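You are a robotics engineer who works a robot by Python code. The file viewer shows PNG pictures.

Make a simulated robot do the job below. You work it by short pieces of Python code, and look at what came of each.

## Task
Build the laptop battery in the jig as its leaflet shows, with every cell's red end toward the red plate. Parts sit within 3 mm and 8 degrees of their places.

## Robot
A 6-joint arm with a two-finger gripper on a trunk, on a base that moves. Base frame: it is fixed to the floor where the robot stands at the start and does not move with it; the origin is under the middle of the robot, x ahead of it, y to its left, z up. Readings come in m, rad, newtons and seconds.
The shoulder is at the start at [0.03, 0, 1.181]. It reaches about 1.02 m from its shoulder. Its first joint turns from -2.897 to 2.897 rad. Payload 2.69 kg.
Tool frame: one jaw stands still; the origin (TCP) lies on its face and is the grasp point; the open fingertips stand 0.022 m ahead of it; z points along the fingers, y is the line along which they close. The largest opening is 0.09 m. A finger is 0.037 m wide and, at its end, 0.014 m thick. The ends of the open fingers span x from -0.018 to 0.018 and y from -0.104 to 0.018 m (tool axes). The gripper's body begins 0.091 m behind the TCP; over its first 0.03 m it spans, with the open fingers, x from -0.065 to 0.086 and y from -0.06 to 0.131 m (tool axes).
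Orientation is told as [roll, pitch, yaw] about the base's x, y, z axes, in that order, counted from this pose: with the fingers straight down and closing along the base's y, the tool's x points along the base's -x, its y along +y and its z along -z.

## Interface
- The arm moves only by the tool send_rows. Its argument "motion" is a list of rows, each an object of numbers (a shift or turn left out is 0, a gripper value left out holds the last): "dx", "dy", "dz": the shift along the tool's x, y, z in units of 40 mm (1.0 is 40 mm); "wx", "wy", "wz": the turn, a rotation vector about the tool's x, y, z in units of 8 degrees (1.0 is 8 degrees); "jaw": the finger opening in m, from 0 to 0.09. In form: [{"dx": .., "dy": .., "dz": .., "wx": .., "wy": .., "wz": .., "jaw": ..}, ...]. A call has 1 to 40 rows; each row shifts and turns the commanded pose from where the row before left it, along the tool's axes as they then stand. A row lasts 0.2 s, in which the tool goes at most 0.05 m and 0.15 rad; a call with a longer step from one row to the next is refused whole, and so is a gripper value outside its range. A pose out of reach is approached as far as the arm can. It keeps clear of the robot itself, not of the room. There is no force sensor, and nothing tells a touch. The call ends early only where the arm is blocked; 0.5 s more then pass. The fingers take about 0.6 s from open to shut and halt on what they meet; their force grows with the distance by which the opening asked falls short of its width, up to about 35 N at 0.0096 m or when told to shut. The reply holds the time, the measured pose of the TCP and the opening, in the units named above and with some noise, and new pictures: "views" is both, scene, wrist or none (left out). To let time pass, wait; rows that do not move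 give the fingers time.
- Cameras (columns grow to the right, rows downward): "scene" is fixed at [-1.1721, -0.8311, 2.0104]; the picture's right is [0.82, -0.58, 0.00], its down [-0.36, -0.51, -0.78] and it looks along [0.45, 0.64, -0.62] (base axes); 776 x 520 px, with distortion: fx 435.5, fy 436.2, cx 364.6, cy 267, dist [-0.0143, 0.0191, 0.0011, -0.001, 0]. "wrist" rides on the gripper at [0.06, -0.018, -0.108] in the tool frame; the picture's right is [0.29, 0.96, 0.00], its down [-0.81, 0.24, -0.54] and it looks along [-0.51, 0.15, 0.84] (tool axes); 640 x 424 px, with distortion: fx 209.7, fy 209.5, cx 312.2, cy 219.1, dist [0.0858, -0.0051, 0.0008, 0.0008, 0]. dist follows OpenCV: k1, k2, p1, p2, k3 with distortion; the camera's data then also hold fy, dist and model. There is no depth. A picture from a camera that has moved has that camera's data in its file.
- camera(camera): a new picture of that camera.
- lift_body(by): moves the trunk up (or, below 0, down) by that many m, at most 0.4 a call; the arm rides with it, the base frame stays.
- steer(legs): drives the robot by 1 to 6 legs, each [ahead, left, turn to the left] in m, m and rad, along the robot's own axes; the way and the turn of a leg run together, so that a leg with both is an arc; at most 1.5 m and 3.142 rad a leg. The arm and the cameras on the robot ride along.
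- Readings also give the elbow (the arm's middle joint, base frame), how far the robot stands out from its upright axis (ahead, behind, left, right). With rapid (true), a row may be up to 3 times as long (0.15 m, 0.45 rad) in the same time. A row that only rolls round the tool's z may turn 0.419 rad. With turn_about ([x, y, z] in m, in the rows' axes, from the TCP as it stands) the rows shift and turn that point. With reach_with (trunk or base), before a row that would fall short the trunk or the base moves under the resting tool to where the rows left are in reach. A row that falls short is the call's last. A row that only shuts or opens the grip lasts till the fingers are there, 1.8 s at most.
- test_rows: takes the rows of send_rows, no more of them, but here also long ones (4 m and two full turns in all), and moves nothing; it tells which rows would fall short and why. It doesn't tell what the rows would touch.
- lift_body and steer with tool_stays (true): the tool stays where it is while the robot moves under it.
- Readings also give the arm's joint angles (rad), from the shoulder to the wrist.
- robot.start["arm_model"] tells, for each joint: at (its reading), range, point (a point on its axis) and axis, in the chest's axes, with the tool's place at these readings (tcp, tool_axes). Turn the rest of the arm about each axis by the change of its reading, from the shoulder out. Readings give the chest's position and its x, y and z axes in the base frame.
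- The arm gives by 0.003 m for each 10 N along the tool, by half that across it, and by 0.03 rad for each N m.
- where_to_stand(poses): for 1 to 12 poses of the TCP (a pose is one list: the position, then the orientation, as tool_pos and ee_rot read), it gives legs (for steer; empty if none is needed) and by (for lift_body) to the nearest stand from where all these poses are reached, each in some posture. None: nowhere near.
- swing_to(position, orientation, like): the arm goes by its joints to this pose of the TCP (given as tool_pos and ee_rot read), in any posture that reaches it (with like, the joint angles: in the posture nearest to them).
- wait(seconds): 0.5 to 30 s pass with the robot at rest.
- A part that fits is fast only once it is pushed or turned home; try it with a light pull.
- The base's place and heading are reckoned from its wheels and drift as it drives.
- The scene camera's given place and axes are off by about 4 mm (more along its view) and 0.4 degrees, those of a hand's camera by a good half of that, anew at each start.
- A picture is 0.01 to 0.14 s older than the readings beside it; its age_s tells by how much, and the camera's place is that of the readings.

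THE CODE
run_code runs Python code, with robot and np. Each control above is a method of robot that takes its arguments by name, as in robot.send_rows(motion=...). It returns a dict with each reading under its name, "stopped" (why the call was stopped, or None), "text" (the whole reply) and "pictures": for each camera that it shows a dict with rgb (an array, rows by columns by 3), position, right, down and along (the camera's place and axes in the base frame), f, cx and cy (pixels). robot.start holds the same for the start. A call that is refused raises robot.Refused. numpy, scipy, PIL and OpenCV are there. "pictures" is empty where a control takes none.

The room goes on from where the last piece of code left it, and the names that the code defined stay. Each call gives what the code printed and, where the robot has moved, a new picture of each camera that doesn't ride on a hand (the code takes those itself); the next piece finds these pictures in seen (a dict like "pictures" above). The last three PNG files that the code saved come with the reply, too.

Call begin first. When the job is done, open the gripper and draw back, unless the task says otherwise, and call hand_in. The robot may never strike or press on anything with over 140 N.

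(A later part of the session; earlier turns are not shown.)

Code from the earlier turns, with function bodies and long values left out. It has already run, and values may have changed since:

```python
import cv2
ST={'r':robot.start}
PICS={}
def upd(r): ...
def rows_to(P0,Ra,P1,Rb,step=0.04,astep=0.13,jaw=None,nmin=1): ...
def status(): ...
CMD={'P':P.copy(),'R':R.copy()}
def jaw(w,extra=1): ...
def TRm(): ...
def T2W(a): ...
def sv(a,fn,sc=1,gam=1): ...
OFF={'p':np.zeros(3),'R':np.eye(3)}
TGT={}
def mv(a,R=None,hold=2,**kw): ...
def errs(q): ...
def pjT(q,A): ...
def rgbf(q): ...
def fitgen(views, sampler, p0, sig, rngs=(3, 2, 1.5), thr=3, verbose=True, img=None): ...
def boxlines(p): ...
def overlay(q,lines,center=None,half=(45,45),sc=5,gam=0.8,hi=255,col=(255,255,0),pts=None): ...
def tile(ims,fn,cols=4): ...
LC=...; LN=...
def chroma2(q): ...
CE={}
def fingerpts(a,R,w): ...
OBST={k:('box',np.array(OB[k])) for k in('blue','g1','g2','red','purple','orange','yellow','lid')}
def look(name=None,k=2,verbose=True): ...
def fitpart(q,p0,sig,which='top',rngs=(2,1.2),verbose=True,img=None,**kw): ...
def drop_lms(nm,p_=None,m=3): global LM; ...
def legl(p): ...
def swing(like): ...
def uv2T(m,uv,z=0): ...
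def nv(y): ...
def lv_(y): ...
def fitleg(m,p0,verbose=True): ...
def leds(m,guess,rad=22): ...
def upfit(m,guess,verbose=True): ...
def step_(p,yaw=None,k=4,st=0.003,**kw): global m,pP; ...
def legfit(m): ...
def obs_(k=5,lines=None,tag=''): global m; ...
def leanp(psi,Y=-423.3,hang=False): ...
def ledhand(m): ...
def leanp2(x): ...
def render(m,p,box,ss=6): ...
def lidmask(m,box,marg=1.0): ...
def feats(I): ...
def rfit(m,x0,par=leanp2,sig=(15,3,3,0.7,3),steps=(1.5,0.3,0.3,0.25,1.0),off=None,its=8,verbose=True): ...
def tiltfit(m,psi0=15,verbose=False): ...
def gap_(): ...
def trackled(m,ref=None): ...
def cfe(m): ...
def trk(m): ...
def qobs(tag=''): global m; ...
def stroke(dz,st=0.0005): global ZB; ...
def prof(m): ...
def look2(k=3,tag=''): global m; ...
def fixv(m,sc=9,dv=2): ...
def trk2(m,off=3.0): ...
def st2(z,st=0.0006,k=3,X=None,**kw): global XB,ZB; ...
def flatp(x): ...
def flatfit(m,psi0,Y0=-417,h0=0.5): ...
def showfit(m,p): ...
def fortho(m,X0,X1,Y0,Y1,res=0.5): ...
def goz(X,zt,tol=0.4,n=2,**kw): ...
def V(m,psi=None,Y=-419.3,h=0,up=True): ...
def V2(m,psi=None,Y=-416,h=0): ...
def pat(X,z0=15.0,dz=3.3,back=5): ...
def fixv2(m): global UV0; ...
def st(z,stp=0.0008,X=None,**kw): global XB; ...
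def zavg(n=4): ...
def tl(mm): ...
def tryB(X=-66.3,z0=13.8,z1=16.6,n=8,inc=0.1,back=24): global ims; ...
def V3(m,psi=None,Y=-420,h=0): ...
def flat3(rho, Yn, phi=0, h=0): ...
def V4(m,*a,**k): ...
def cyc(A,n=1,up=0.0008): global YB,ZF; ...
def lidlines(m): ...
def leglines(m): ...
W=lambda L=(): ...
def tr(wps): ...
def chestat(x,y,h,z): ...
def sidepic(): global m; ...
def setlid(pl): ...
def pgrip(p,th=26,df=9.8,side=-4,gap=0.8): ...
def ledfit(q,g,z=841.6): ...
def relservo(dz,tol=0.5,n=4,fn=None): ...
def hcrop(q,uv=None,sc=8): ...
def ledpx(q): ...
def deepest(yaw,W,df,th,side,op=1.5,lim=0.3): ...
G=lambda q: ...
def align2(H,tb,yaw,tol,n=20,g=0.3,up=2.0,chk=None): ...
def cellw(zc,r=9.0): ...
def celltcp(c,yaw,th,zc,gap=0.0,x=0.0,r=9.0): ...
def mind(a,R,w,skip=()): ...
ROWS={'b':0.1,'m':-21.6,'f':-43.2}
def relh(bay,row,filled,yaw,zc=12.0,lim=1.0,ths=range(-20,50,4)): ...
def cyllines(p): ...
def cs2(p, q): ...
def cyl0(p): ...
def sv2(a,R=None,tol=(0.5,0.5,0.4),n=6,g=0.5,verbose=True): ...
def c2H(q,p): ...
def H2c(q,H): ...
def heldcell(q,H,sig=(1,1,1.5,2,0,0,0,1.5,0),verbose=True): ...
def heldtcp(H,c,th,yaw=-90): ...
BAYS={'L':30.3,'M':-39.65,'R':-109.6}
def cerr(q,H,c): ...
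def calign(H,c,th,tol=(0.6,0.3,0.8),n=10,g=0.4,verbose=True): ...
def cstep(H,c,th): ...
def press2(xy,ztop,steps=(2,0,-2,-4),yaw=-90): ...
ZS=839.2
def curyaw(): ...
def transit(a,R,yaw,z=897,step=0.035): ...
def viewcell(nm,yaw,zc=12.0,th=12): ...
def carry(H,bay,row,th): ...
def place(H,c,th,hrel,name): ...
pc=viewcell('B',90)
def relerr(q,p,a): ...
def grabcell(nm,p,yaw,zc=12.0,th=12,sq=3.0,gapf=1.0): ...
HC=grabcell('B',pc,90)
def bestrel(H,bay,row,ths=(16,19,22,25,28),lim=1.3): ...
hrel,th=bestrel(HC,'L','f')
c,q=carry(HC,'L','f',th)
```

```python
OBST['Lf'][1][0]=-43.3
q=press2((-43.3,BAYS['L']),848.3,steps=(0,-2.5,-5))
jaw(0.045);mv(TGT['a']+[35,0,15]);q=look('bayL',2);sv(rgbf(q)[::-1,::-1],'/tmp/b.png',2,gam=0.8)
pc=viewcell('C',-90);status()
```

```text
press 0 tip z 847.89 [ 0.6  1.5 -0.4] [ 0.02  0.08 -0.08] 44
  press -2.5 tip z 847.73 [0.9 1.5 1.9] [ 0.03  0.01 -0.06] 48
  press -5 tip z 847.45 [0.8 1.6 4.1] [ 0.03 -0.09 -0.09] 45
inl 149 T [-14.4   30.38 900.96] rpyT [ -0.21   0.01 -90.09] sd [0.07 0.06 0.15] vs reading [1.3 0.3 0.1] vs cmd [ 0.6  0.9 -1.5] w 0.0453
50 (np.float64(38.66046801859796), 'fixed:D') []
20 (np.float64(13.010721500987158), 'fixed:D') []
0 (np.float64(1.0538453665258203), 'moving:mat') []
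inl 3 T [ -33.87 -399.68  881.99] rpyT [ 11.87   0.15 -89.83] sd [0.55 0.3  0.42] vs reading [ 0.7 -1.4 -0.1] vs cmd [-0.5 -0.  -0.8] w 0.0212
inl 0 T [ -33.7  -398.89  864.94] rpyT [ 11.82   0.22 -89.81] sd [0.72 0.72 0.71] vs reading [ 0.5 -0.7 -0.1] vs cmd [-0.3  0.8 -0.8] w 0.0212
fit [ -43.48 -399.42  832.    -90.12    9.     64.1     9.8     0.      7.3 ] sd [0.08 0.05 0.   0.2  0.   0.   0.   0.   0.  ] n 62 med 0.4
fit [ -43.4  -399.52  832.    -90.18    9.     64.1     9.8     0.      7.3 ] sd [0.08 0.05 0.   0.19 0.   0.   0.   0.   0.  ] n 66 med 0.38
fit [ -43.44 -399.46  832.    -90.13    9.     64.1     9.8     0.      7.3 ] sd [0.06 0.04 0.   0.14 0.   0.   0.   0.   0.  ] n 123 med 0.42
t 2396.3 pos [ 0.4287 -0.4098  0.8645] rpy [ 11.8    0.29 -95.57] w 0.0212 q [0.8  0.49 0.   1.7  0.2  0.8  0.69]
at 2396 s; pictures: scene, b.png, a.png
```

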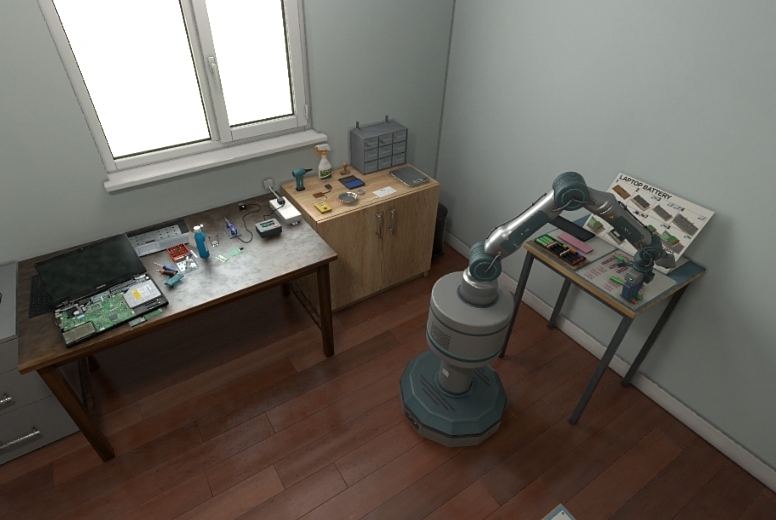

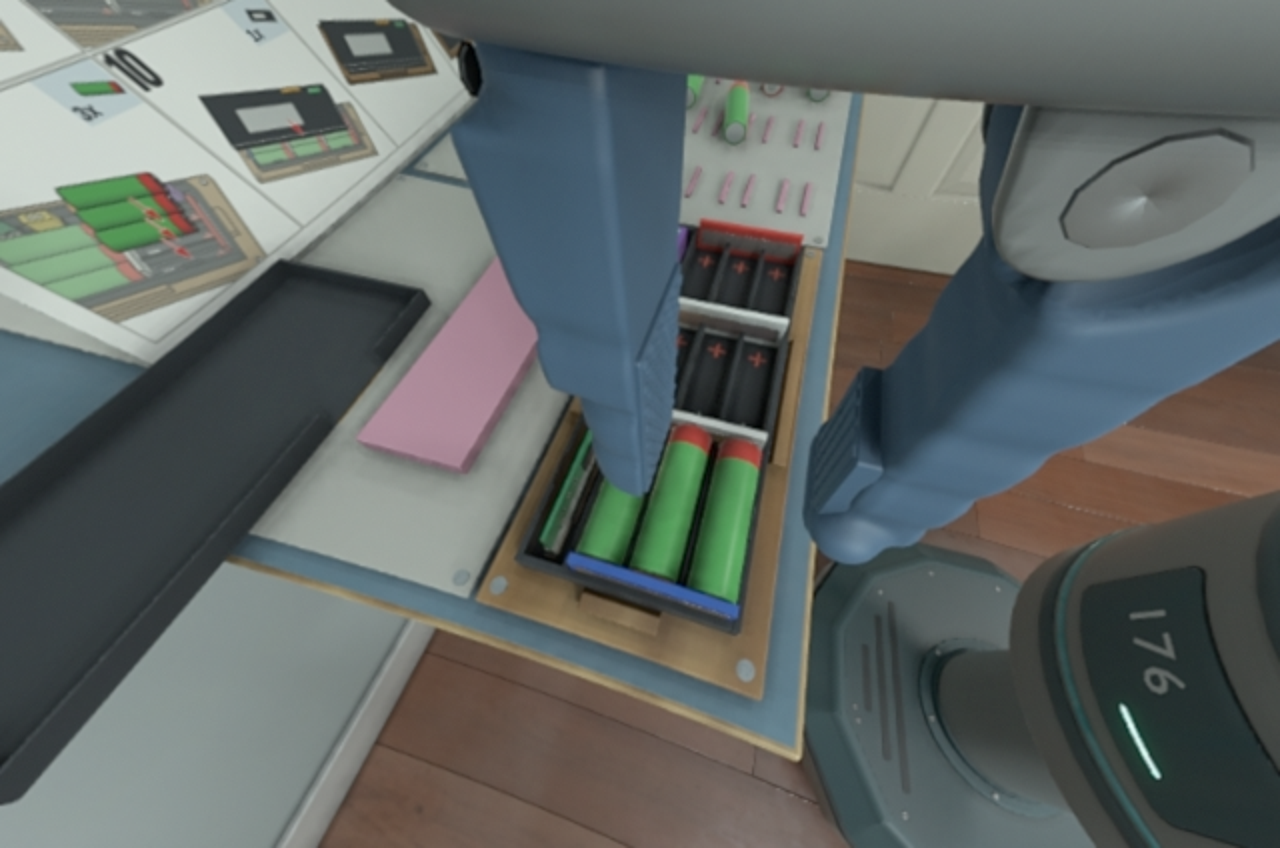

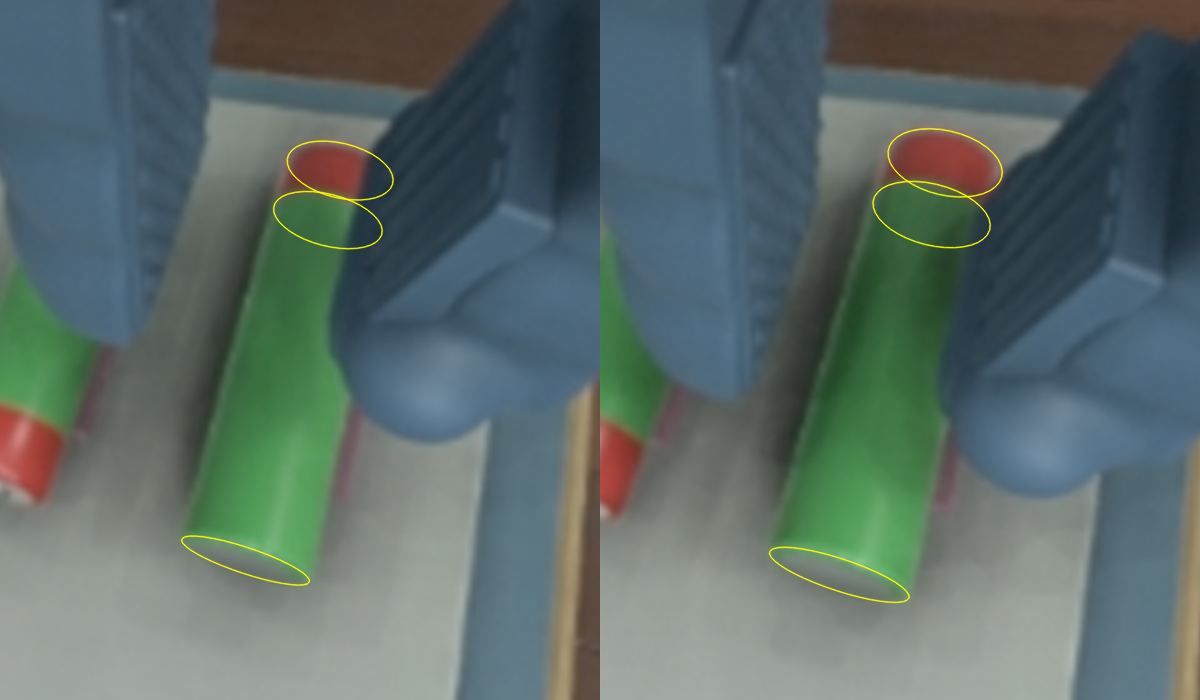

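```python
HC=grabcell('C',pc,-90)
assert HC['t'][2]<14 and ST['r']['width']>0.016
hrel,th=bestrel(HC,'M','b',ths=(22,25,28))
c,q=carry(HC,'M','b',th)
tile([overlay(q,cyllines(H2c(q,HC))+boxlines(OBST['g2'][1])[:4]+boxlines(OBST['g1'][1])[:4],center=c+[0,0,15],half=(80,80),sc=5)],'/tmp/b.png',1)
for k in('g1','g2'):
    for v in (q,PICS['bayL']): print(k,fitpart(v,OBST[k][1],[0,1,0,1,0,0.5,0,0,0],verbose=False,rngs=(1.5,1.0))[[1,3,5]].round(2))
```

```text
dz 14 [0.01 0.74 0.12] [0.17 0.18 0.17] 0 zfit 832.95
  dz 5 [ 0.11  0.05 -0.14] [0.2  0.15 0.14] 0 zfit 832.01
  dz 0 [0.03 0.85 1.61] [0.22 0.16 0.15] 0 zfit 832.32
  dz 0 [0.75 1.06 0.26] [0.21 0.17 0.21] 0 zfit 831.3
  dz 0 [ 0.78  0.71 -0.26] [0.22 0.13 0.13] 0 zfit 832.24
closed 0.0173
  H from table fit [ -0.43 -12.21  12.86]
  held [-0.68 -9.4  11.23] axis tilt [ 0.07 -0.51] w 0.0173 world [ -40.68 -399.31  834.41  -89.89    0.25]
  held [-0.48 -9.4  10.73] axis tilt [-0.07 -0.  ] w 0.0173 world [ -41.16 -400.1   841.05  -89.92   -0.27]
  held [-0.37 -9.41 10.51] axis tilt [-0.11  0.26] w 0.0173 world [ -41.28 -399.87  841.16  -89.91   -0.53]
  held [-0.48 -9.39 10.71] axis tilt [-0.08  0.01] w 0.0173 world [ -41.23 -399.98  840.96  -89.92   -0.29]
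H {'t': array([-0.4788, -9.5   , 10.7113]), 'ax': array([-1.,  0.,  0.])}
[(14.7, 22), (13.8, 25), (13.3, 28)]
inl 133 T [  2.67 -39.54 889.48] rpyT [ 28.04  -0.11 -89.77] sd [0.04 0.09 0.2 ] vs reading [-0.3 -0.6  0.1] vs cmd [ 1.9 -1.6 -1.8] w 0.0173
  held [-0.77 -9.42 11.17] axis tilt [-0.22 -0.9 ] w 0.0173 world [ -0.39 -40.34 875.19 -90.39   0.8 ]
  held [-0.43 -9.46 10.61] axis tilt [-0.06 -0.13] w 0.0173 world [ -0.68 -40.01 875.67 -89.89   0.19]
t 2412.3 pos [ 0.5019 -0.056   0.8889] rpy [ 27.85  -0.06 -95.57] w 0.0173 q [0.1  0.13 0.   2.25 0.09 0.27 1.44]
g1 [-4.77  0.25  3.67]
g1 [-4.77  0.05  3.92]
g2 [-74.3    0.13   3.61]
g2 [-74.56   0.15   4.1 ]
at 2412 s; pictures: scene, a.png, b.png
```

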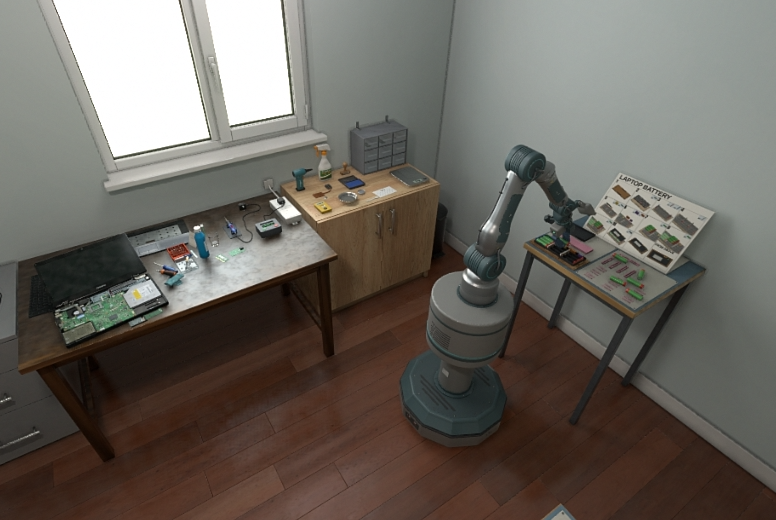

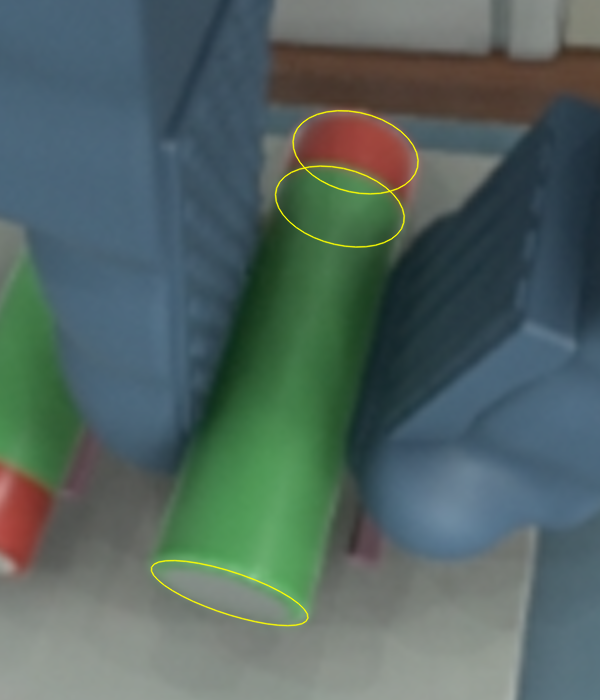

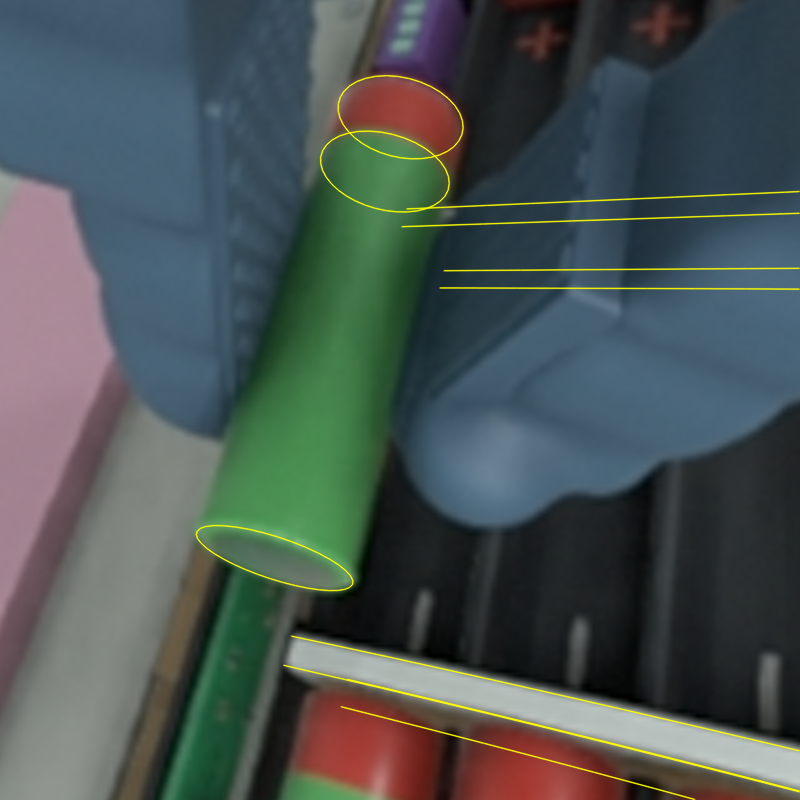

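```python
p=place(HC,c,25,13.6,'Mb')
```

```text
clearance (np.float64(1.3349902661918573), 'fixed:pcb') (np.float64(1.3349902661918573), 'fixed:pcb')
    0 [-1.69 -0.06  1.5 ] [ 0.25 -0.27] [ 0.27 -0.1   0.25] 138
    1 [-0.68  0.03 -0.2 ] [ 0.24 -0.27] [ 0.27 -0.08  0.24] 139
    2 [-0.4   1.34  0.07] [-0.26  0.18] [-0.18  0.21 -0.26] 137
    3 [-0.03  0.51 -0.15] [-0.28  0.16] [-0.16  0.23 -0.28] 140
    4 [0.06 0.62 0.34] [ 0.24 -0.26] [ 0.26 -0.03  0.24] 140
    5 [0.05 0.74 0.28] [ 0.24 -0.28] [ 0.28 -0.01  0.24] 140
    6 [0.35 0.13 0.07] [-0.26  0.42] [-0.42 -0.07 -0.26] 137
  held [-1.01 -9.42 11.47] axis tilt [ 0.15 -1.18] w 0.0173 world [  0.84 -39.77 859.93 -90.62   1.56]
step to [  0.1  -39.37 856.  ] err [-0.27 -0.44  0.58] [-0.27  0.43]
  held [-1.36 -9.36 12.04] axis tilt [ 0.22 -1.77] w 0.0173 world [  0.52 -40.7  855.44 -90.83   2.12]
    0 [-0.62 -0.47  0.1 ] [-0.25  0.41] [-0.41 -0.09 -0.25] 133
    1 [-0.87 -0.03  0.43] [-0.11  0.17] [-0.17 -0.07 -0.11] 138
    2 [-0.84 -0.05  0.49] [-0.08  0.17] [-0.17 -0.09 -0.08] 139
    3 [-0.87 -0.03  0.49] [-0.08  0.18] [-0.18 -0.08 -0.08] 140
    4 [ 0.19 -0.29 -0.27] [-0.05  0.18] [-0.18 -0.17 -0.05] 139
  held [-1.09 -9.36 11.63] axis tilt [ 0.19 -1.17] w 0.0173 world [  0.81 -40.27 851.75 -90.37   1.32]
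inl 140 T [  5.44 -37.55 881.93] rpyT [ 25.    -0.2  -90.09] sd [0.04 0.08 0.18] vs reading [ 3.1 -0.3  0. ] vs cmd [1.3 2.  0. ] w 0.0214
fit [  1.12 -39.67 838.72 -89.47   9.    64.1    9.8   -1.41   7.3 ] sd [0.23 0.26 0.45 0.28 0.   0.   0.   0.45 0.  ] n 119 med 0.4
at 2425 s; pictures: scene, a.png
```

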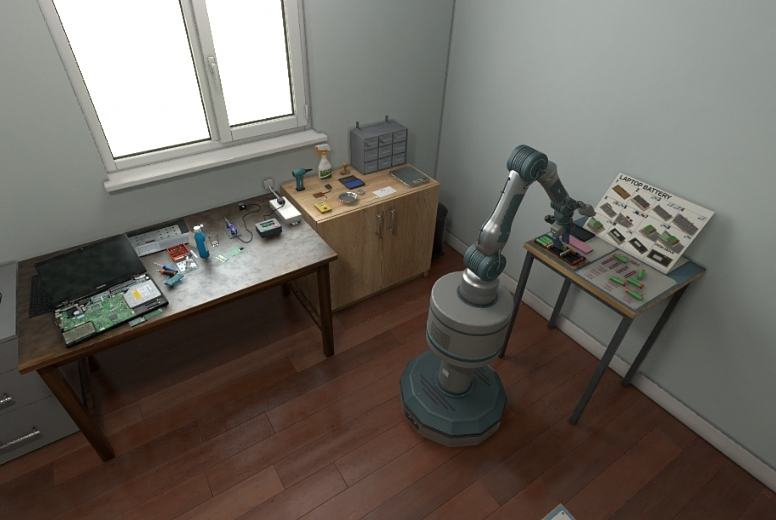

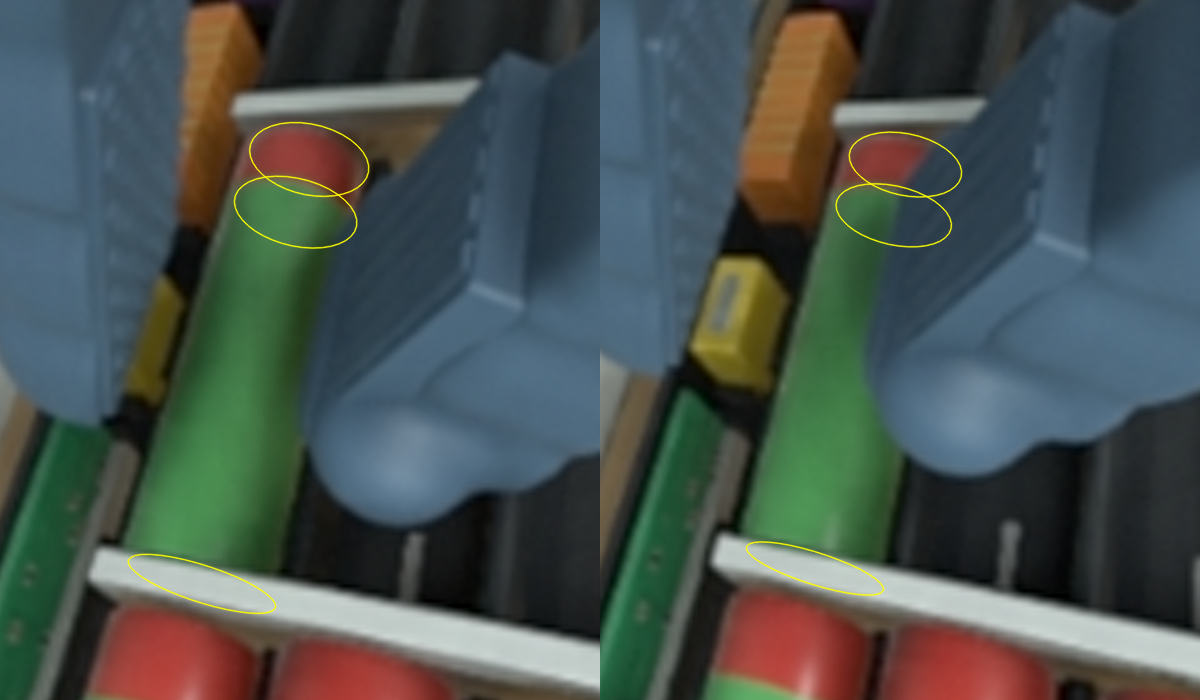

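```python
OBST['Mb'][1][0]=0.8
q=press2((0.6,BAYS['M']),848.3,steps=(0,-2.5,-5))
pc=viewcell('D',90);status()
import shutil;shutil.copy('/tmp/a.png','/tmp/b.png')
assert np.linalg.norm(pc[:2]-CE['D'][:2])<3.5
HC=grabcell('D',pc,90)
```

```text
press 0 tip z 848.86 [0.2 0.4 0.6] [ 0.01  0.07 -0.07] 62
  press -2.5 tip z 847.70 [0.3 0.8 1.9] [ 0.01 -0.06 -0.08] 62
  press -5 tip z 847.56 [0.4 0.8 4.3] [ 0.02 -0.19 -0.08] 63
50 (np.float64(48.123298832910606), 'moving:F') []
20 (np.float64(18.60582047538746), 'fixed:railD-1') []
0 (np.float64(1.0538453665258203), 'moving:mat') []
inl 0 T [ -11.36 -398.38  882.68] rpyT [11.81  0.09 90.06] sd [0.72 0.72 0.71] vs reading [-0.2 -0.5  0.5] vs cmd [-0.7  2.2  0.1] w 0.0205
inl 0 T [ -10.52 -399.36  865.7 ] rpyT [11.76  0.09 90.07] sd [0.72 0.72 0.71] vs reading [-0.3 -0.7 -0.8] vs cmd [-0.3  2.3  1.1] w 0.0205
fit [  -2.79 -397.98  832.     89.92    9.     64.1     9.8     0.      7.3 ] sd [0.06 0.06 0.   0.18 0.   0.   0.   0.   0.  ] n 62 med 0.28
fit [  -2.8  -397.66  832.     89.91    9.     64.1     9.8     0.      7.3 ] sd [0.07 0.07 0.   0.19 0.   0.   0.   0.   0.  ] n 67 med 0.49
fit [  -2.79 -397.9   832.     89.92    9.     64.1     9.8     0.      7.3 ] sd [0.05 0.05 0.   0.13 0.   0.   0.   0.   0.  ] n 126 med 0.51
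t 2445.2 pos [ 0.4525 -0.4126  0.866 ] rpy [11.75  0.11 84.28] w 0.0205 q [ 0.67  0.71  0.    1.32 -0.13  1.27 -2.15]
  dz 14 [-2.01  1.3  -0.89] [-0.07 -0.26  0.11] 0 zfit 833.07
  dz 14 [-0.4  -0.29 -0.51] [-0.01 -0.24  0.09] 0 zfit 833.35
  dz 5 [-0.94 -0.49 -0.14] [-0.07 -0.24  0.08] 0 zfit 832.69
  dz 5 [ 0.67 -0.54  0.39] [-0.1  -0.25  0.07] 0 zfit 832.33
  dz 0 [ 0.29  0.39 -0.37] [-0.06 -0.2   0.04] 0 zfit 832.1
closed 0.0167
  H from table fit [  0.17 -10.22  13.17]
  held [ 0.06 -9.21 12.41] axis tilt [0.07 0.  ] w 0.0167 world [  -3.18 -398.51  833.05   90.13   -0.02]
  held [ 0.18 -9.29 12.62] axis tilt [0.11 0.09] w 0.0164 world [  -4.74 -399.39  840.6    90.16   -0.07]
  held [ 0.17 -9.3  12.62] axis tilt [0.04 0.16] w 0.0164 world [  -4.74 -399.37  840.46   90.11   -0.15]
  held [ 0.11 -9.29 12.73] axis tilt [ 0.05 -0.  ] w 0.0164 world [  -4.77 -399.31  840.35   90.09    0.01]
H {'t': array([ 0.1084, -9.5   , 12.7311]), 'ax': array([-1.,  0.,  0.])}
at 2455 s; pictures: scene, b.png, a.png
```

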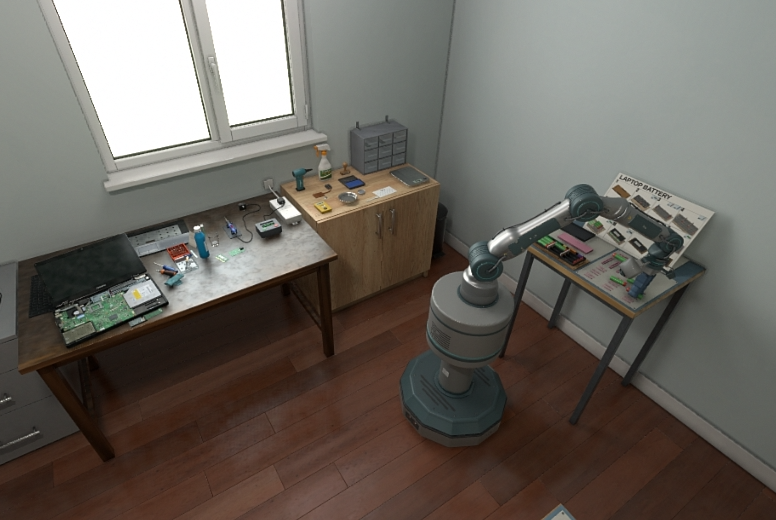

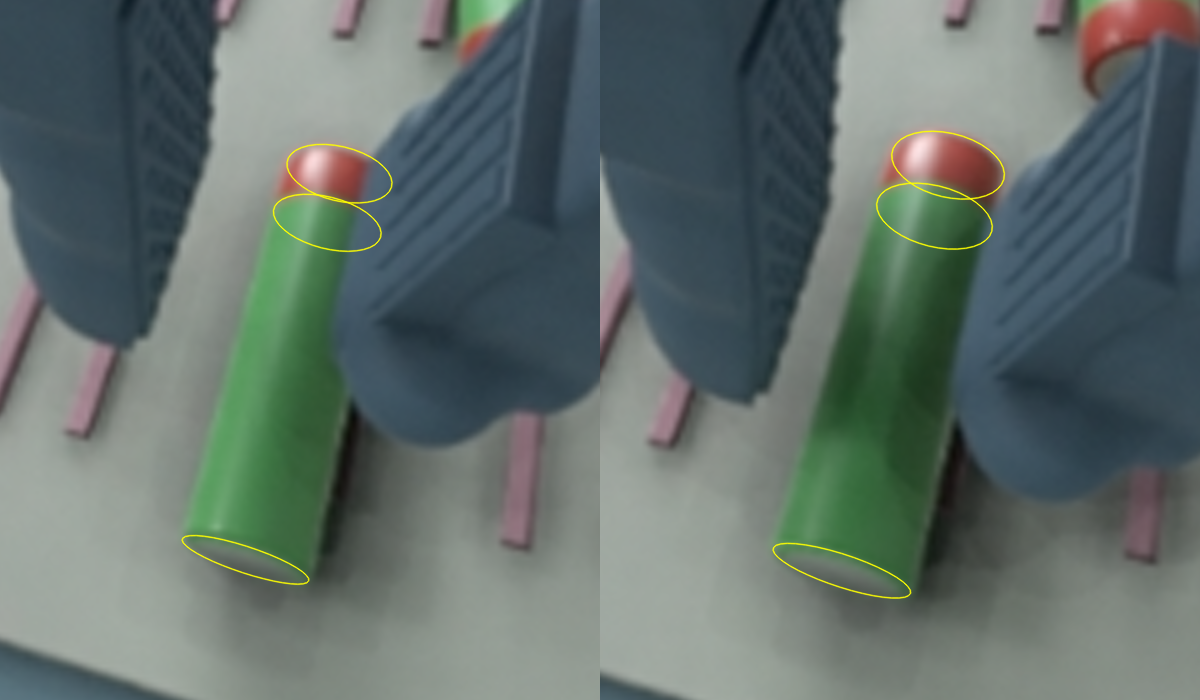

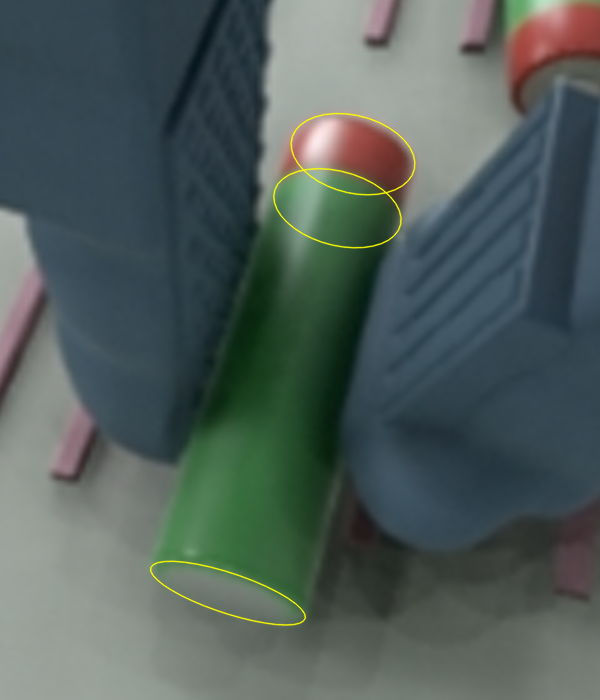

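```python
hrel,th=bestrel(HC,'M','m',ths=(20,23,26))
c,q=carry(HC,'M','m',th)
assert q['jaw']>0.016
c[0]=-21.9
p=place(HC,c,th,hrel,'Mm')
```

```text
[(13.0, 20), (11.9, 23), (11.6, 26)]
inl 122 T [-17.82 -39.57 890.45] rpyT [ 26.12  -0.09 -89.87] sd [0.05 0.11 0.25] vs reading [ 1.  -1.2 -0.3] vs cmd [0.5 2.2 0.1] w 0.0164
  held [-0.34 -9.49 13.52] axis tilt [-0.22 -0.84] w 0.0164 world [-20.38 -39.93 874.13 -90.43   0.74]
  held [ 0.02 -9.55 12.89] axis tilt [-0.15 -0.04] w 0.0164 world [-20.72 -39.57 874.67 -90.02   0.06]
t 2465.2 pos [ 0.4802 -0.0534  0.8902] rpy [ 26.07  -0.06 -95.63] w 0.0164 q [0.1  0.09 0.   2.29 0.08 0.3  1.45]
clearance (np.float64(2.008154262286915), 'fixed:Mb') (np.float64(1.7228067885994278), 'moving:front')
    0 [ 1.07  0.46 -1.97] [0.17 0.1 ] [-0.1  -0.07  0.17] 134
    1 [ 0.6  -0.05 -0.26] [0.16 0.1 ] [-0.1  -0.08  0.16] 132
    2 [ 0.63 -0.08 -0.39] [0.17 0.1 ] [-0.1  -0.1   0.17] 131
    3 [ 0.64 -0.07 -0.35] [0.17 0.1 ] [-0.1  -0.1   0.17] 131
    4 [ 0.12 -0.46  0.41] [0.16 0.11] [-0.11 -0.1   0.16] 129
    5 [-1.4  -0.32  0.15] [0.16 0.1 ] [-0.1  -0.1   0.16] 128
    6 [-0.31 -0.48 -0.26] [0.18 0.11] [-0.11 -0.09  0.18] 132
    7 [ 0.67 -0.44  0.48] [0.15 0.11] [-0.11 -0.09  0.15] 132
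    8 [ 0.6  -0.47  0.42] [0.16 0.11] [-0.11 -0.09  0.16] 133
    9 [ 0.61 -0.45  0.45] [0.15 0.11] [-0.11 -0.09  0.15] 134
Traceback (most recent call last):
  File "code396", line 5, in <module>
    p=place(HC,c,th,hrel,'Mm')
  File "code387", line 3, in place
    q,ok=calign(H,c+[0,0,21.3],th);assert ok
                                          ^^
AssertionError
at 2473 s; pictures: scene
```

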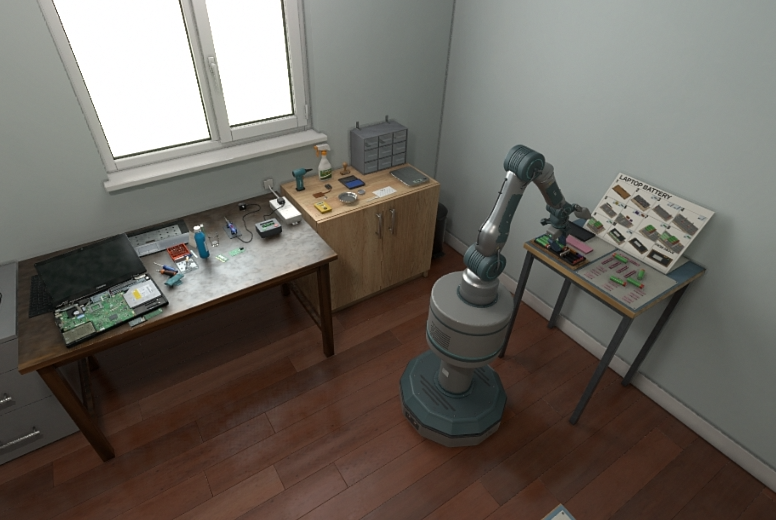

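```python
_calign=calign
def calign(H,c,th,tol=(0.9,0.4,1.0),n=16,g=0.35,verbose=True): return _calign(H,c,th,tol,n,g,verbose)
p=place(HC,c,th,hrel,'Mm')
```

```text
clearance (np.float64(2.008154262286915), 'fixed:Mb') (np.float64(1.7228067885994278), 'moving:front')
    0 [ 0.66 -0.01  0.11] [0.16 0.1 ] [-0.1  -0.08  0.16] 132
  held [-0.25 -9.53 13.27] axis tilt [-0.03 -0.4 ] w 0.0164 world [-21.03 -39.74 860.1  -90.05   0.45]
step to [-21.9  -39.37 856.  ] err [ 0.26  0.06 -0.73] [0.16 0.11]
  held [-0.53 -9.5  13.78] axis tilt [ 0.08 -0.94] w 0.0164 world [-21.17 -39.95 854.33 -90.18   0.99]
step to [-21.9  -39.37 853.5 ] err [ 0.73 -0.36 -1.29] [0.13 0.09]
  held [-0.76 -9.47 14.25] axis tilt [ 0.1  -1.42] w 0.0164 world [-20.47 -40.59 850.86 -90.4    1.42]
    0 [ 0.    0.4  -0.14] [0.2  0.11] [-0.11 -0.09  0.2 ] 133
  held [-0.55 -9.46 13.84] axis tilt [ 0.26 -0.91] w 0.0164 world [-21.37 -39.61 849.69 -89.97   1.04]
inl 128 T [-17.73 -39.17 881.19] rpyT [ 26.05  -0.1  -89.84] sd [0.05 0.1  0.2 ] vs reading [ 2.2 -1.1  0.4] vs cmd [ 1.7  1.6 -1. ] w 0.0214
fit [-21.68 -40.35 837.76 -90.33   9.    64.1    9.8   -0.26   7.3 ] sd [0.21 0.24 0.42 0.29 0.   0.   0.   0.46 0.  ] n 115 med 0.42
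at 2478 s; pictures: scene, a.png
```

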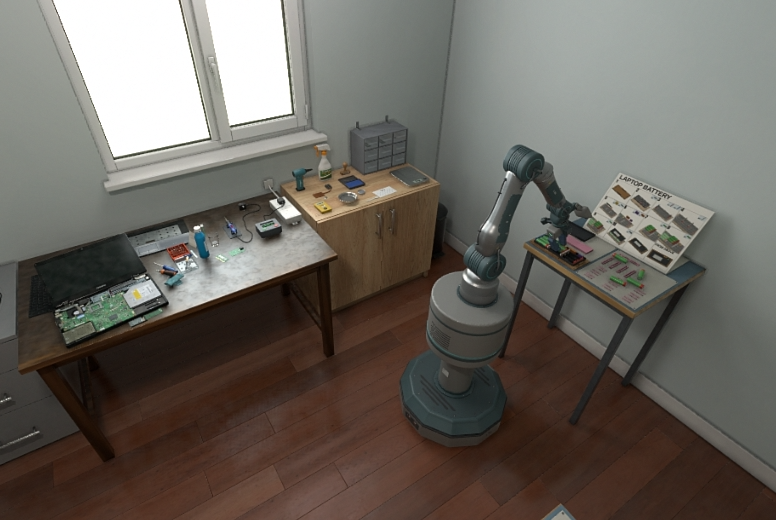

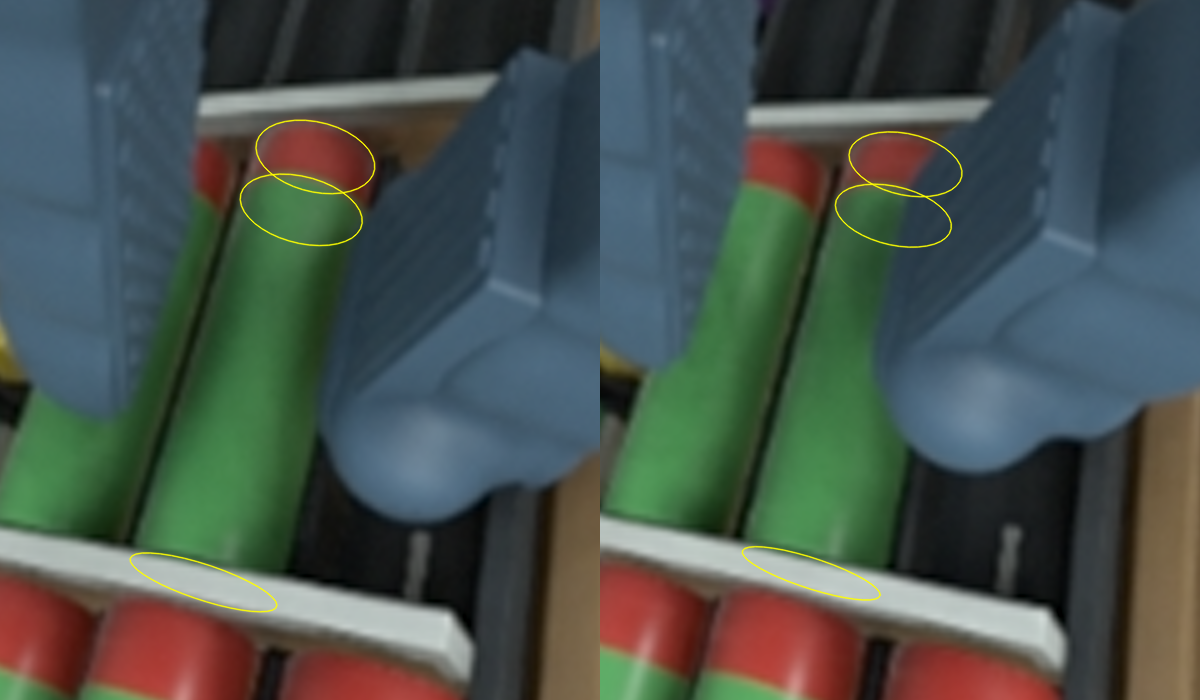

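```python
q=press2((-21.7,BAYS['M']),848.3,steps=(0,-2.5,-5))
def bodyd(a,R):
    B=np.array([[x,y,z] for x in(-65,86) for y in(-95,142) for z in(-91,-200)])@(TRm().T@R).T+a
    return ((T2W(B)-LC)@LN).min()*1e3
for nm,yaw,th in[('I',21.3,12),('H',90,6),('H',90,12),('H',-90,12),('G',-86,12),('F',-80.6,12)]:
    a,R=celltcp(cyl0(CE[nm])[:3],yaw,th,12,gap=1);print(nm,yaw,th,round(bodyd(a,R),1),mind(a,R,20.7,skip=(nm,)),robot.test_rows(motion=rows_to(CMD['P'],CMD['R'],T2W(a+[0,0,40]),R,0.1,0.3))['text'][:100])
print(LC,LN)
```

```text
press 0 tip z 848.39 [ 0.1 -0.2  0.1] [-0.09 -0.03  0.07] 47
  press -2.5 tip z 847.19 [0.4 0.  1.4] [-0.13 -0.15  0.06] 49
  press -5 tip z 847.05 [ 0.7 -0.1  3.7] [-0.13 -0.32  0.08] 48
I 21.3 12 50.6 (np.float64(1.0643025720477226), 'moving:mat') every row is in reach
H 90 6 33.9 (np.float64(0.183688449607871), 'fixed:mat') would fall short: row 6, 7, 8, 9, 10, 11 (row 6: joint 6 at its end (1 is at the shoulder); short by
H 90 12 20.6 (np.float64(-1.3821289507975507), 'moving:pcbhold') would fall short: row 6, 7, 8, 9, 10, 11 (row 6: joint 6 at its end (1 is at the shoulder); short by
H -90 12 24.2 (np.float64(1.0643025720477226), 'moving:mat') every row is in reach
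G -86 12 110.1 (np.float64(-2.2175026262779483), 'moving:F') every row is in reach
F -80.6 12 148.8 (np.float64(-1.4639702534936987), 'fixed:rail4') every row is in reach
[ 0.7662 -0.1467  0.8719] [-0.8649  0.0542  0.499 ]
at 2487 s; pictures: scene
```

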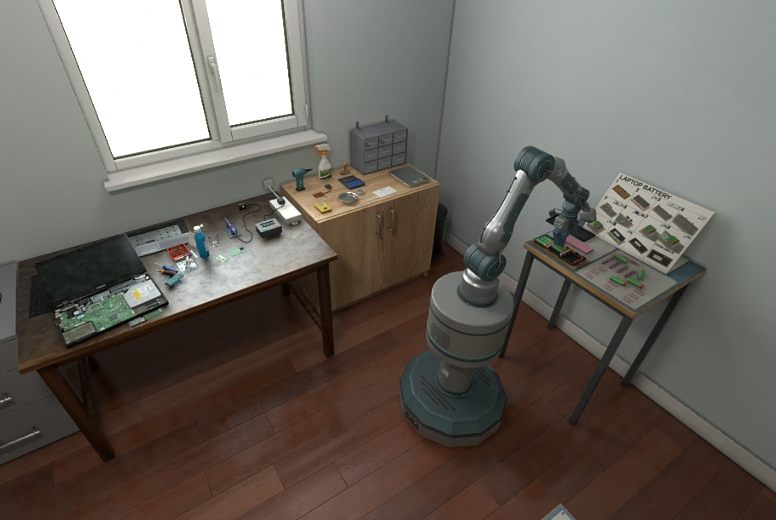

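```python
pc=viewcell('I',21.3);status()
```

```text
50 (np.float64(51.05384536652582), 'moving:mat') []
20 (np.float64(21.05384536652582), 'moving:mat') []
0 (np.float64(1.0538453665258203), 'moving:mat') []
inl 25 T [ 139.82 -333.03  883.2 ] rpyT [11.94 -0.08 21.33] sd [0.22 0.11 0.14] vs reading [-0.6 -1.4 -1. ] vs cmd [-1.1  1.3 -0.1] w 0.0208
inl 32 T [ 140.09 -333.98  864.86] rpyT [11.96 -0.01 21.33] sd [0.2  0.1  0.12] vs reading [-0.2 -1.5 -1.1] vs cmd [-0.3  0.5 -1.8] w 0.0208
fit [ 142.62 -340.77  832.     21.31    9.     64.1     9.8     0.      7.3 ] sd [0.06 0.06 0.   0.18 0.   0.   0.   0.   0.  ] n 62 med 0.31
fit [ 142.67 -340.78  832.     21.18    9.     64.1     9.8     0.      7.3 ] sd [0.05 0.06 0.   0.16 0.   0.   0.   0.   0.  ] n 70 med 0.29
fit [ 142.64 -340.77  832.     21.25    9.     64.1     9.8     0.      7.3 ] sd [0.04 0.04 0.   0.12 0.   0.   0.   0.   0.  ] n 129 med 0.27
t 2496.9 pos [ 0.6089 -0.3619  0.8654] rpy [11.97  0.   15.58] w 0.0208 q [ 0.55  0.99  0.    0.78  0.13  1.53 -0.9 ]
at 2497 s; pictures: scene, a.png
```

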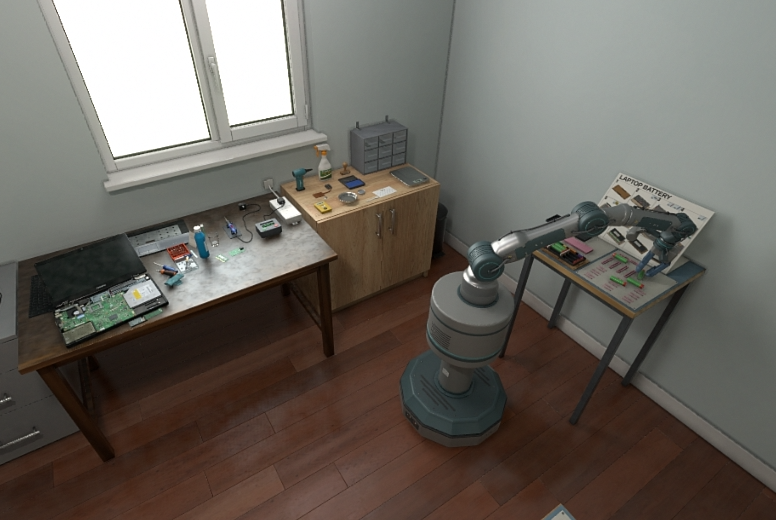

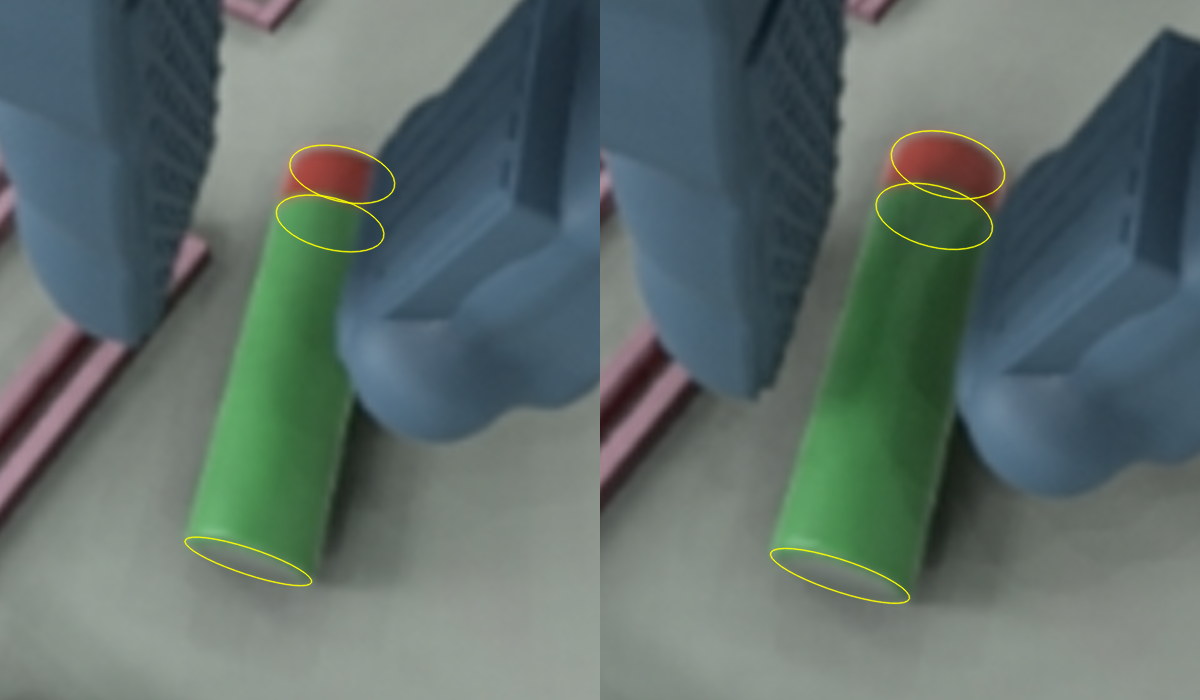

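```python
def ortho(q,x0,x1,y0,y1,z,sc=4):
    xs=np.arange(x1,x0,-1/sc);ys=np.arange(y1,y0,-1/sc);X,Y=np.meshgrid(xs,ys,indexing='ij')
    uv=pjT(q,np.c_[X.ravel(),Y.ravel(),np.full(X.size,z)]).astype(np.float32).reshape(X.shape+(2,))
    im=np.clip(cv2.remap(rgbf(q),uv[...,0],uv[...,1],cv2.INTER_CUBIC),0,255).astype(np.uint8)
    for x in range(int(np.ceil(x0/20))*20,int(x1),20): cv2.line(im,(0,int((x1-x)*sc)),(12,int((x1-x)*sc)),(255,255,0),1);cv2.putText(im,str(x),(14,int((x1-x)*sc)+4),0,0.4,(255,255,0))
    for y in range(int(np.ceil(y0/20))*20,int(y1),20): cv2.line(im,(int((y1-y)*sc),0),(int((y1-y)*sc),12),(255,255,0),1);cv2.putText(im,str(y),(int((y1-y)*sc)-14,24),0,0.4,(255,255,0))
    return im
ims=[]
for vn in('I1','now','A1'):
    im=ortho(PICS[vn],60,230,-380,-180,829,3)
    a,R=celltcp(pc[:3],21.25,12,12,gap=1.2);P=fingerpts(a,R,20.7)
    for k in P:
        for pt in P[k][P[k][:,2]<830]: cv2.circle(im,(int((-180-pt[1])*3),int((230-pt[0])*3)),1,(255,0,0),-1)
    ims.append(im)
tile(ims,'/tmp/a.png',3)
```

```text
at 2497 s; pictures: a.png
```

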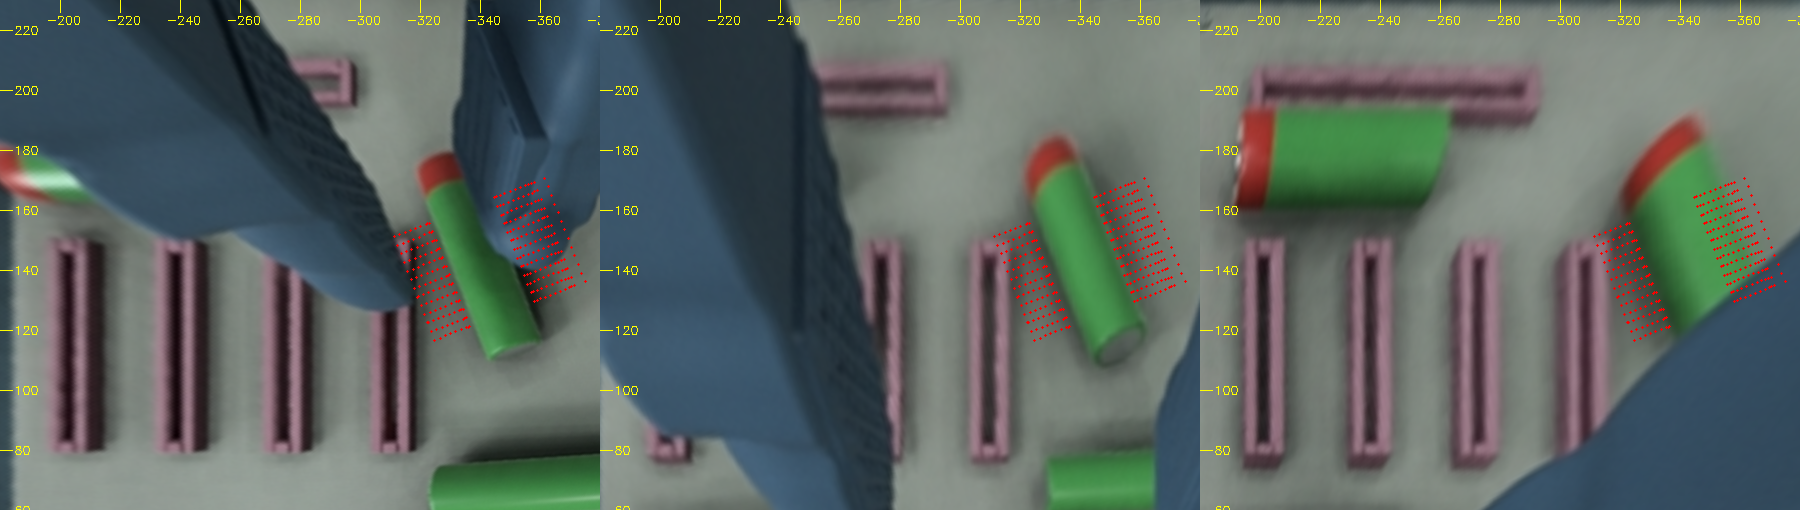

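```python
for i,y in enumerate((-202,-238,-274,-309.7)): OBST['ph%d'%i]=('box',np.array([114.8,y,829.2,0,71,12.5,6.]))
OBST['pcbhold']=('box',np.array([202.7,-247,829.2,90,99,15,6.]))
def bestgrip(nm,p,yaw,xs=(0,),skip=()):
    for zc in np.arange(12,16.1,0.5):
        w,al=cellw(zc);bb=(-9,)
        for x in xs:
          for th in range(4,30,2):
            a,R=celltcp(p[:3],yaw,th,zc,gap=1.0,x=x);d=min(mind(a,R,w+3.5,skip=(nm,)+skip),mind(a,R,w+1,skip=(nm,)+skip))
            if d[0]>bb[0]+0.01: bb=(round(d[0],2),d[1],th,x)
        print(nm,yaw,zc,round(al),bb)
        if bb[0]>0.9: break
bestgrip('I',pc,21.25,xs=(0,4,-4))
bestgrip('H',cyl0(CE['H']),90.3);bestgrip('H',cyl0(CE['H']),-89.7)
bestgrip('G',cyl0(CE['G']),-86)
```

```text
I 21.25 12.0 14 (np.float64(-0.89), 'fixed:ph3', 16, 4)
I 21.25 12.5 16 (np.float64(-0.36), 'moving:mat', 18, 0)
I 21.25 13.0 18 (np.float64(0.2), 'moving:mat', 18, 0)
I 21.25 13.5 20 (np.float64(0.77), 'moving:mat', 18, -4)
I 21.25 14.0 22 (np.float64(1.24), 'fixed:ph3', 18, -4)
H 90.3 12.0 14 (np.float64(-1.9), 'fixed:ph0', 4, 0)
H 90.3 12.5 16 (np.float64(-1.64), 'fixed:ph0', 6, 0)
H 90.3 13.0 18 (np.float64(-1.58), 'fixed:ph0', 6, 0)
H 90.3 13.5 20 (np.float64(-1.3), 'fixed:ph0', 4, 0)
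H 90.3 14.0 22 (np.float64(-0.83), 'moving:pcbhold', 12, 0)
H 90.3 14.5 24 (np.float64(-0.26), 'moving:pcbhold', 12, 0)
H 90.3 15.0 26 (np.float64(0.26), 'fixed:ph0', 12, 0)
H 90.3 15.5 29 (np.float64(0.75), 'fixed:ph0', 12, 0)
H 90.3 16.0 31 (np.float64(1.24), 'fixed:ph0', 12, 0)
H -89.7 12.0 14 (np.float64(-0.59), 'moving:ph0', 4, 0)
H -89.7 12.5 16 (np.float64(-0.42), 'fixed:pcbhold', 4, 0)
H -89.7 13.0 18 (np.float64(-0.39), 'fixed:pcbhold', 4, 0)
H -89.7 13.5 20 (np.float64(-0.35), 'fixed:pcbhold', 4, 0)
H -89.7 14.0 22 (np.float64(-0.04), 'fixed:pcbhold', 6, 0)
H -89.7 14.5 24 (np.float64(0.01), 'fixed:pcbhold', 6, 0)
H -89.7 15.0 26 (np.float64(0.21), 'fixed:pcbhold', 4, 0)
H -89.7 15.5 29 (np.float64(0.29), 'fixed:pcbhold', 10, 0)
H -89.7 16.0 31 (np.float64(0.81), 'moving:ph0', 12, 0)
G -86 12.0 14 (np.float64(0.02), 'moving:F', 6, 0)
G -86 12.5 16 (np.float64(0.42), 'moving:F', 6, 0)
G -86 13.0 18 (np.float64(0.84), 'moving:F', 6, 0)
G -86 13.5 20 (np.float64(1.29), 'moving:F', 6, 0)
at 2497 s; pictures: none, as the robot has not moved
```

```python
a,R=celltcp(pc[:3],21.25,18,13.5,gap=1.2);mv(a+[0,0,19],R)
HC=grabcell('I',pc,21.25,zc=13.3,th=18,gapf=0.8)
ws=[upd(robot.wait(seconds=3))['width'] for i in range(2)];print(ws);q=look(None,2,False);heldcell(q,HC,sig=(1,0.3,1,0.2,0,0,0,0.2,0))
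```

```text
dz 14 [ 0.78 -0.55  0.53] [-0.08 -0.03 -0.03] 24 zfit 831.95
  dz 5 [ 1.13 -0.29  1.07] [-0.08  0.01 -0.02] 19 zfit 832.14
  dz 5 [ 0.1  -0.16  0.34] [-0.05 -0.03 -0.04] 19 zfit 831.82
  dz 0 [-0.17 -0.16  0.92] [-0.1   0.03 -0.01] 13 zfit 832.01
  dz 0 [-0.26 -0.29  0.4 ] [-0.1   0.03  0.  ] 15 zfit 832.1
closed 0.0164
  H from table fit [  0.56 -10.78  12.95]
  held [ 0.56 -9.4  12.17] axis tilt [0.05 1.39] w 0.0164 world [ 141.88 -339.94  833.26   21.7    -1.35]
  held [ 0.69 -9.4  11.98] axis tilt [0.18 1.73] w 0.0164 world [ 142.29 -341.03  841.55   21.94   -1.67]
  held [ 0.81 -9.42 11.76] axis tilt [0.12 1.82] w 0.0164 world [ 142.3  -341.13  841.6    21.95   -1.8 ]
  held [ 0.09 -9.33 13.01] axis tilt [-0.01  0.27] w 0.0164 world [ 142.79 -340.42  840.43   21.34   -0.36]
H {'t': array([ 0.087 , -9.5   , 13.0145]), 'ax': array([-1.,  0.,  0.])}
[0.0164, 0.0164]
  held [-0.03 -9.28 13.27] axis tilt [0.01 0.16] w 0.0164 world [ 142.88 -340.26  840.19   21.33   -0.25]
at 2514 s; pictures: scene, a.png
```

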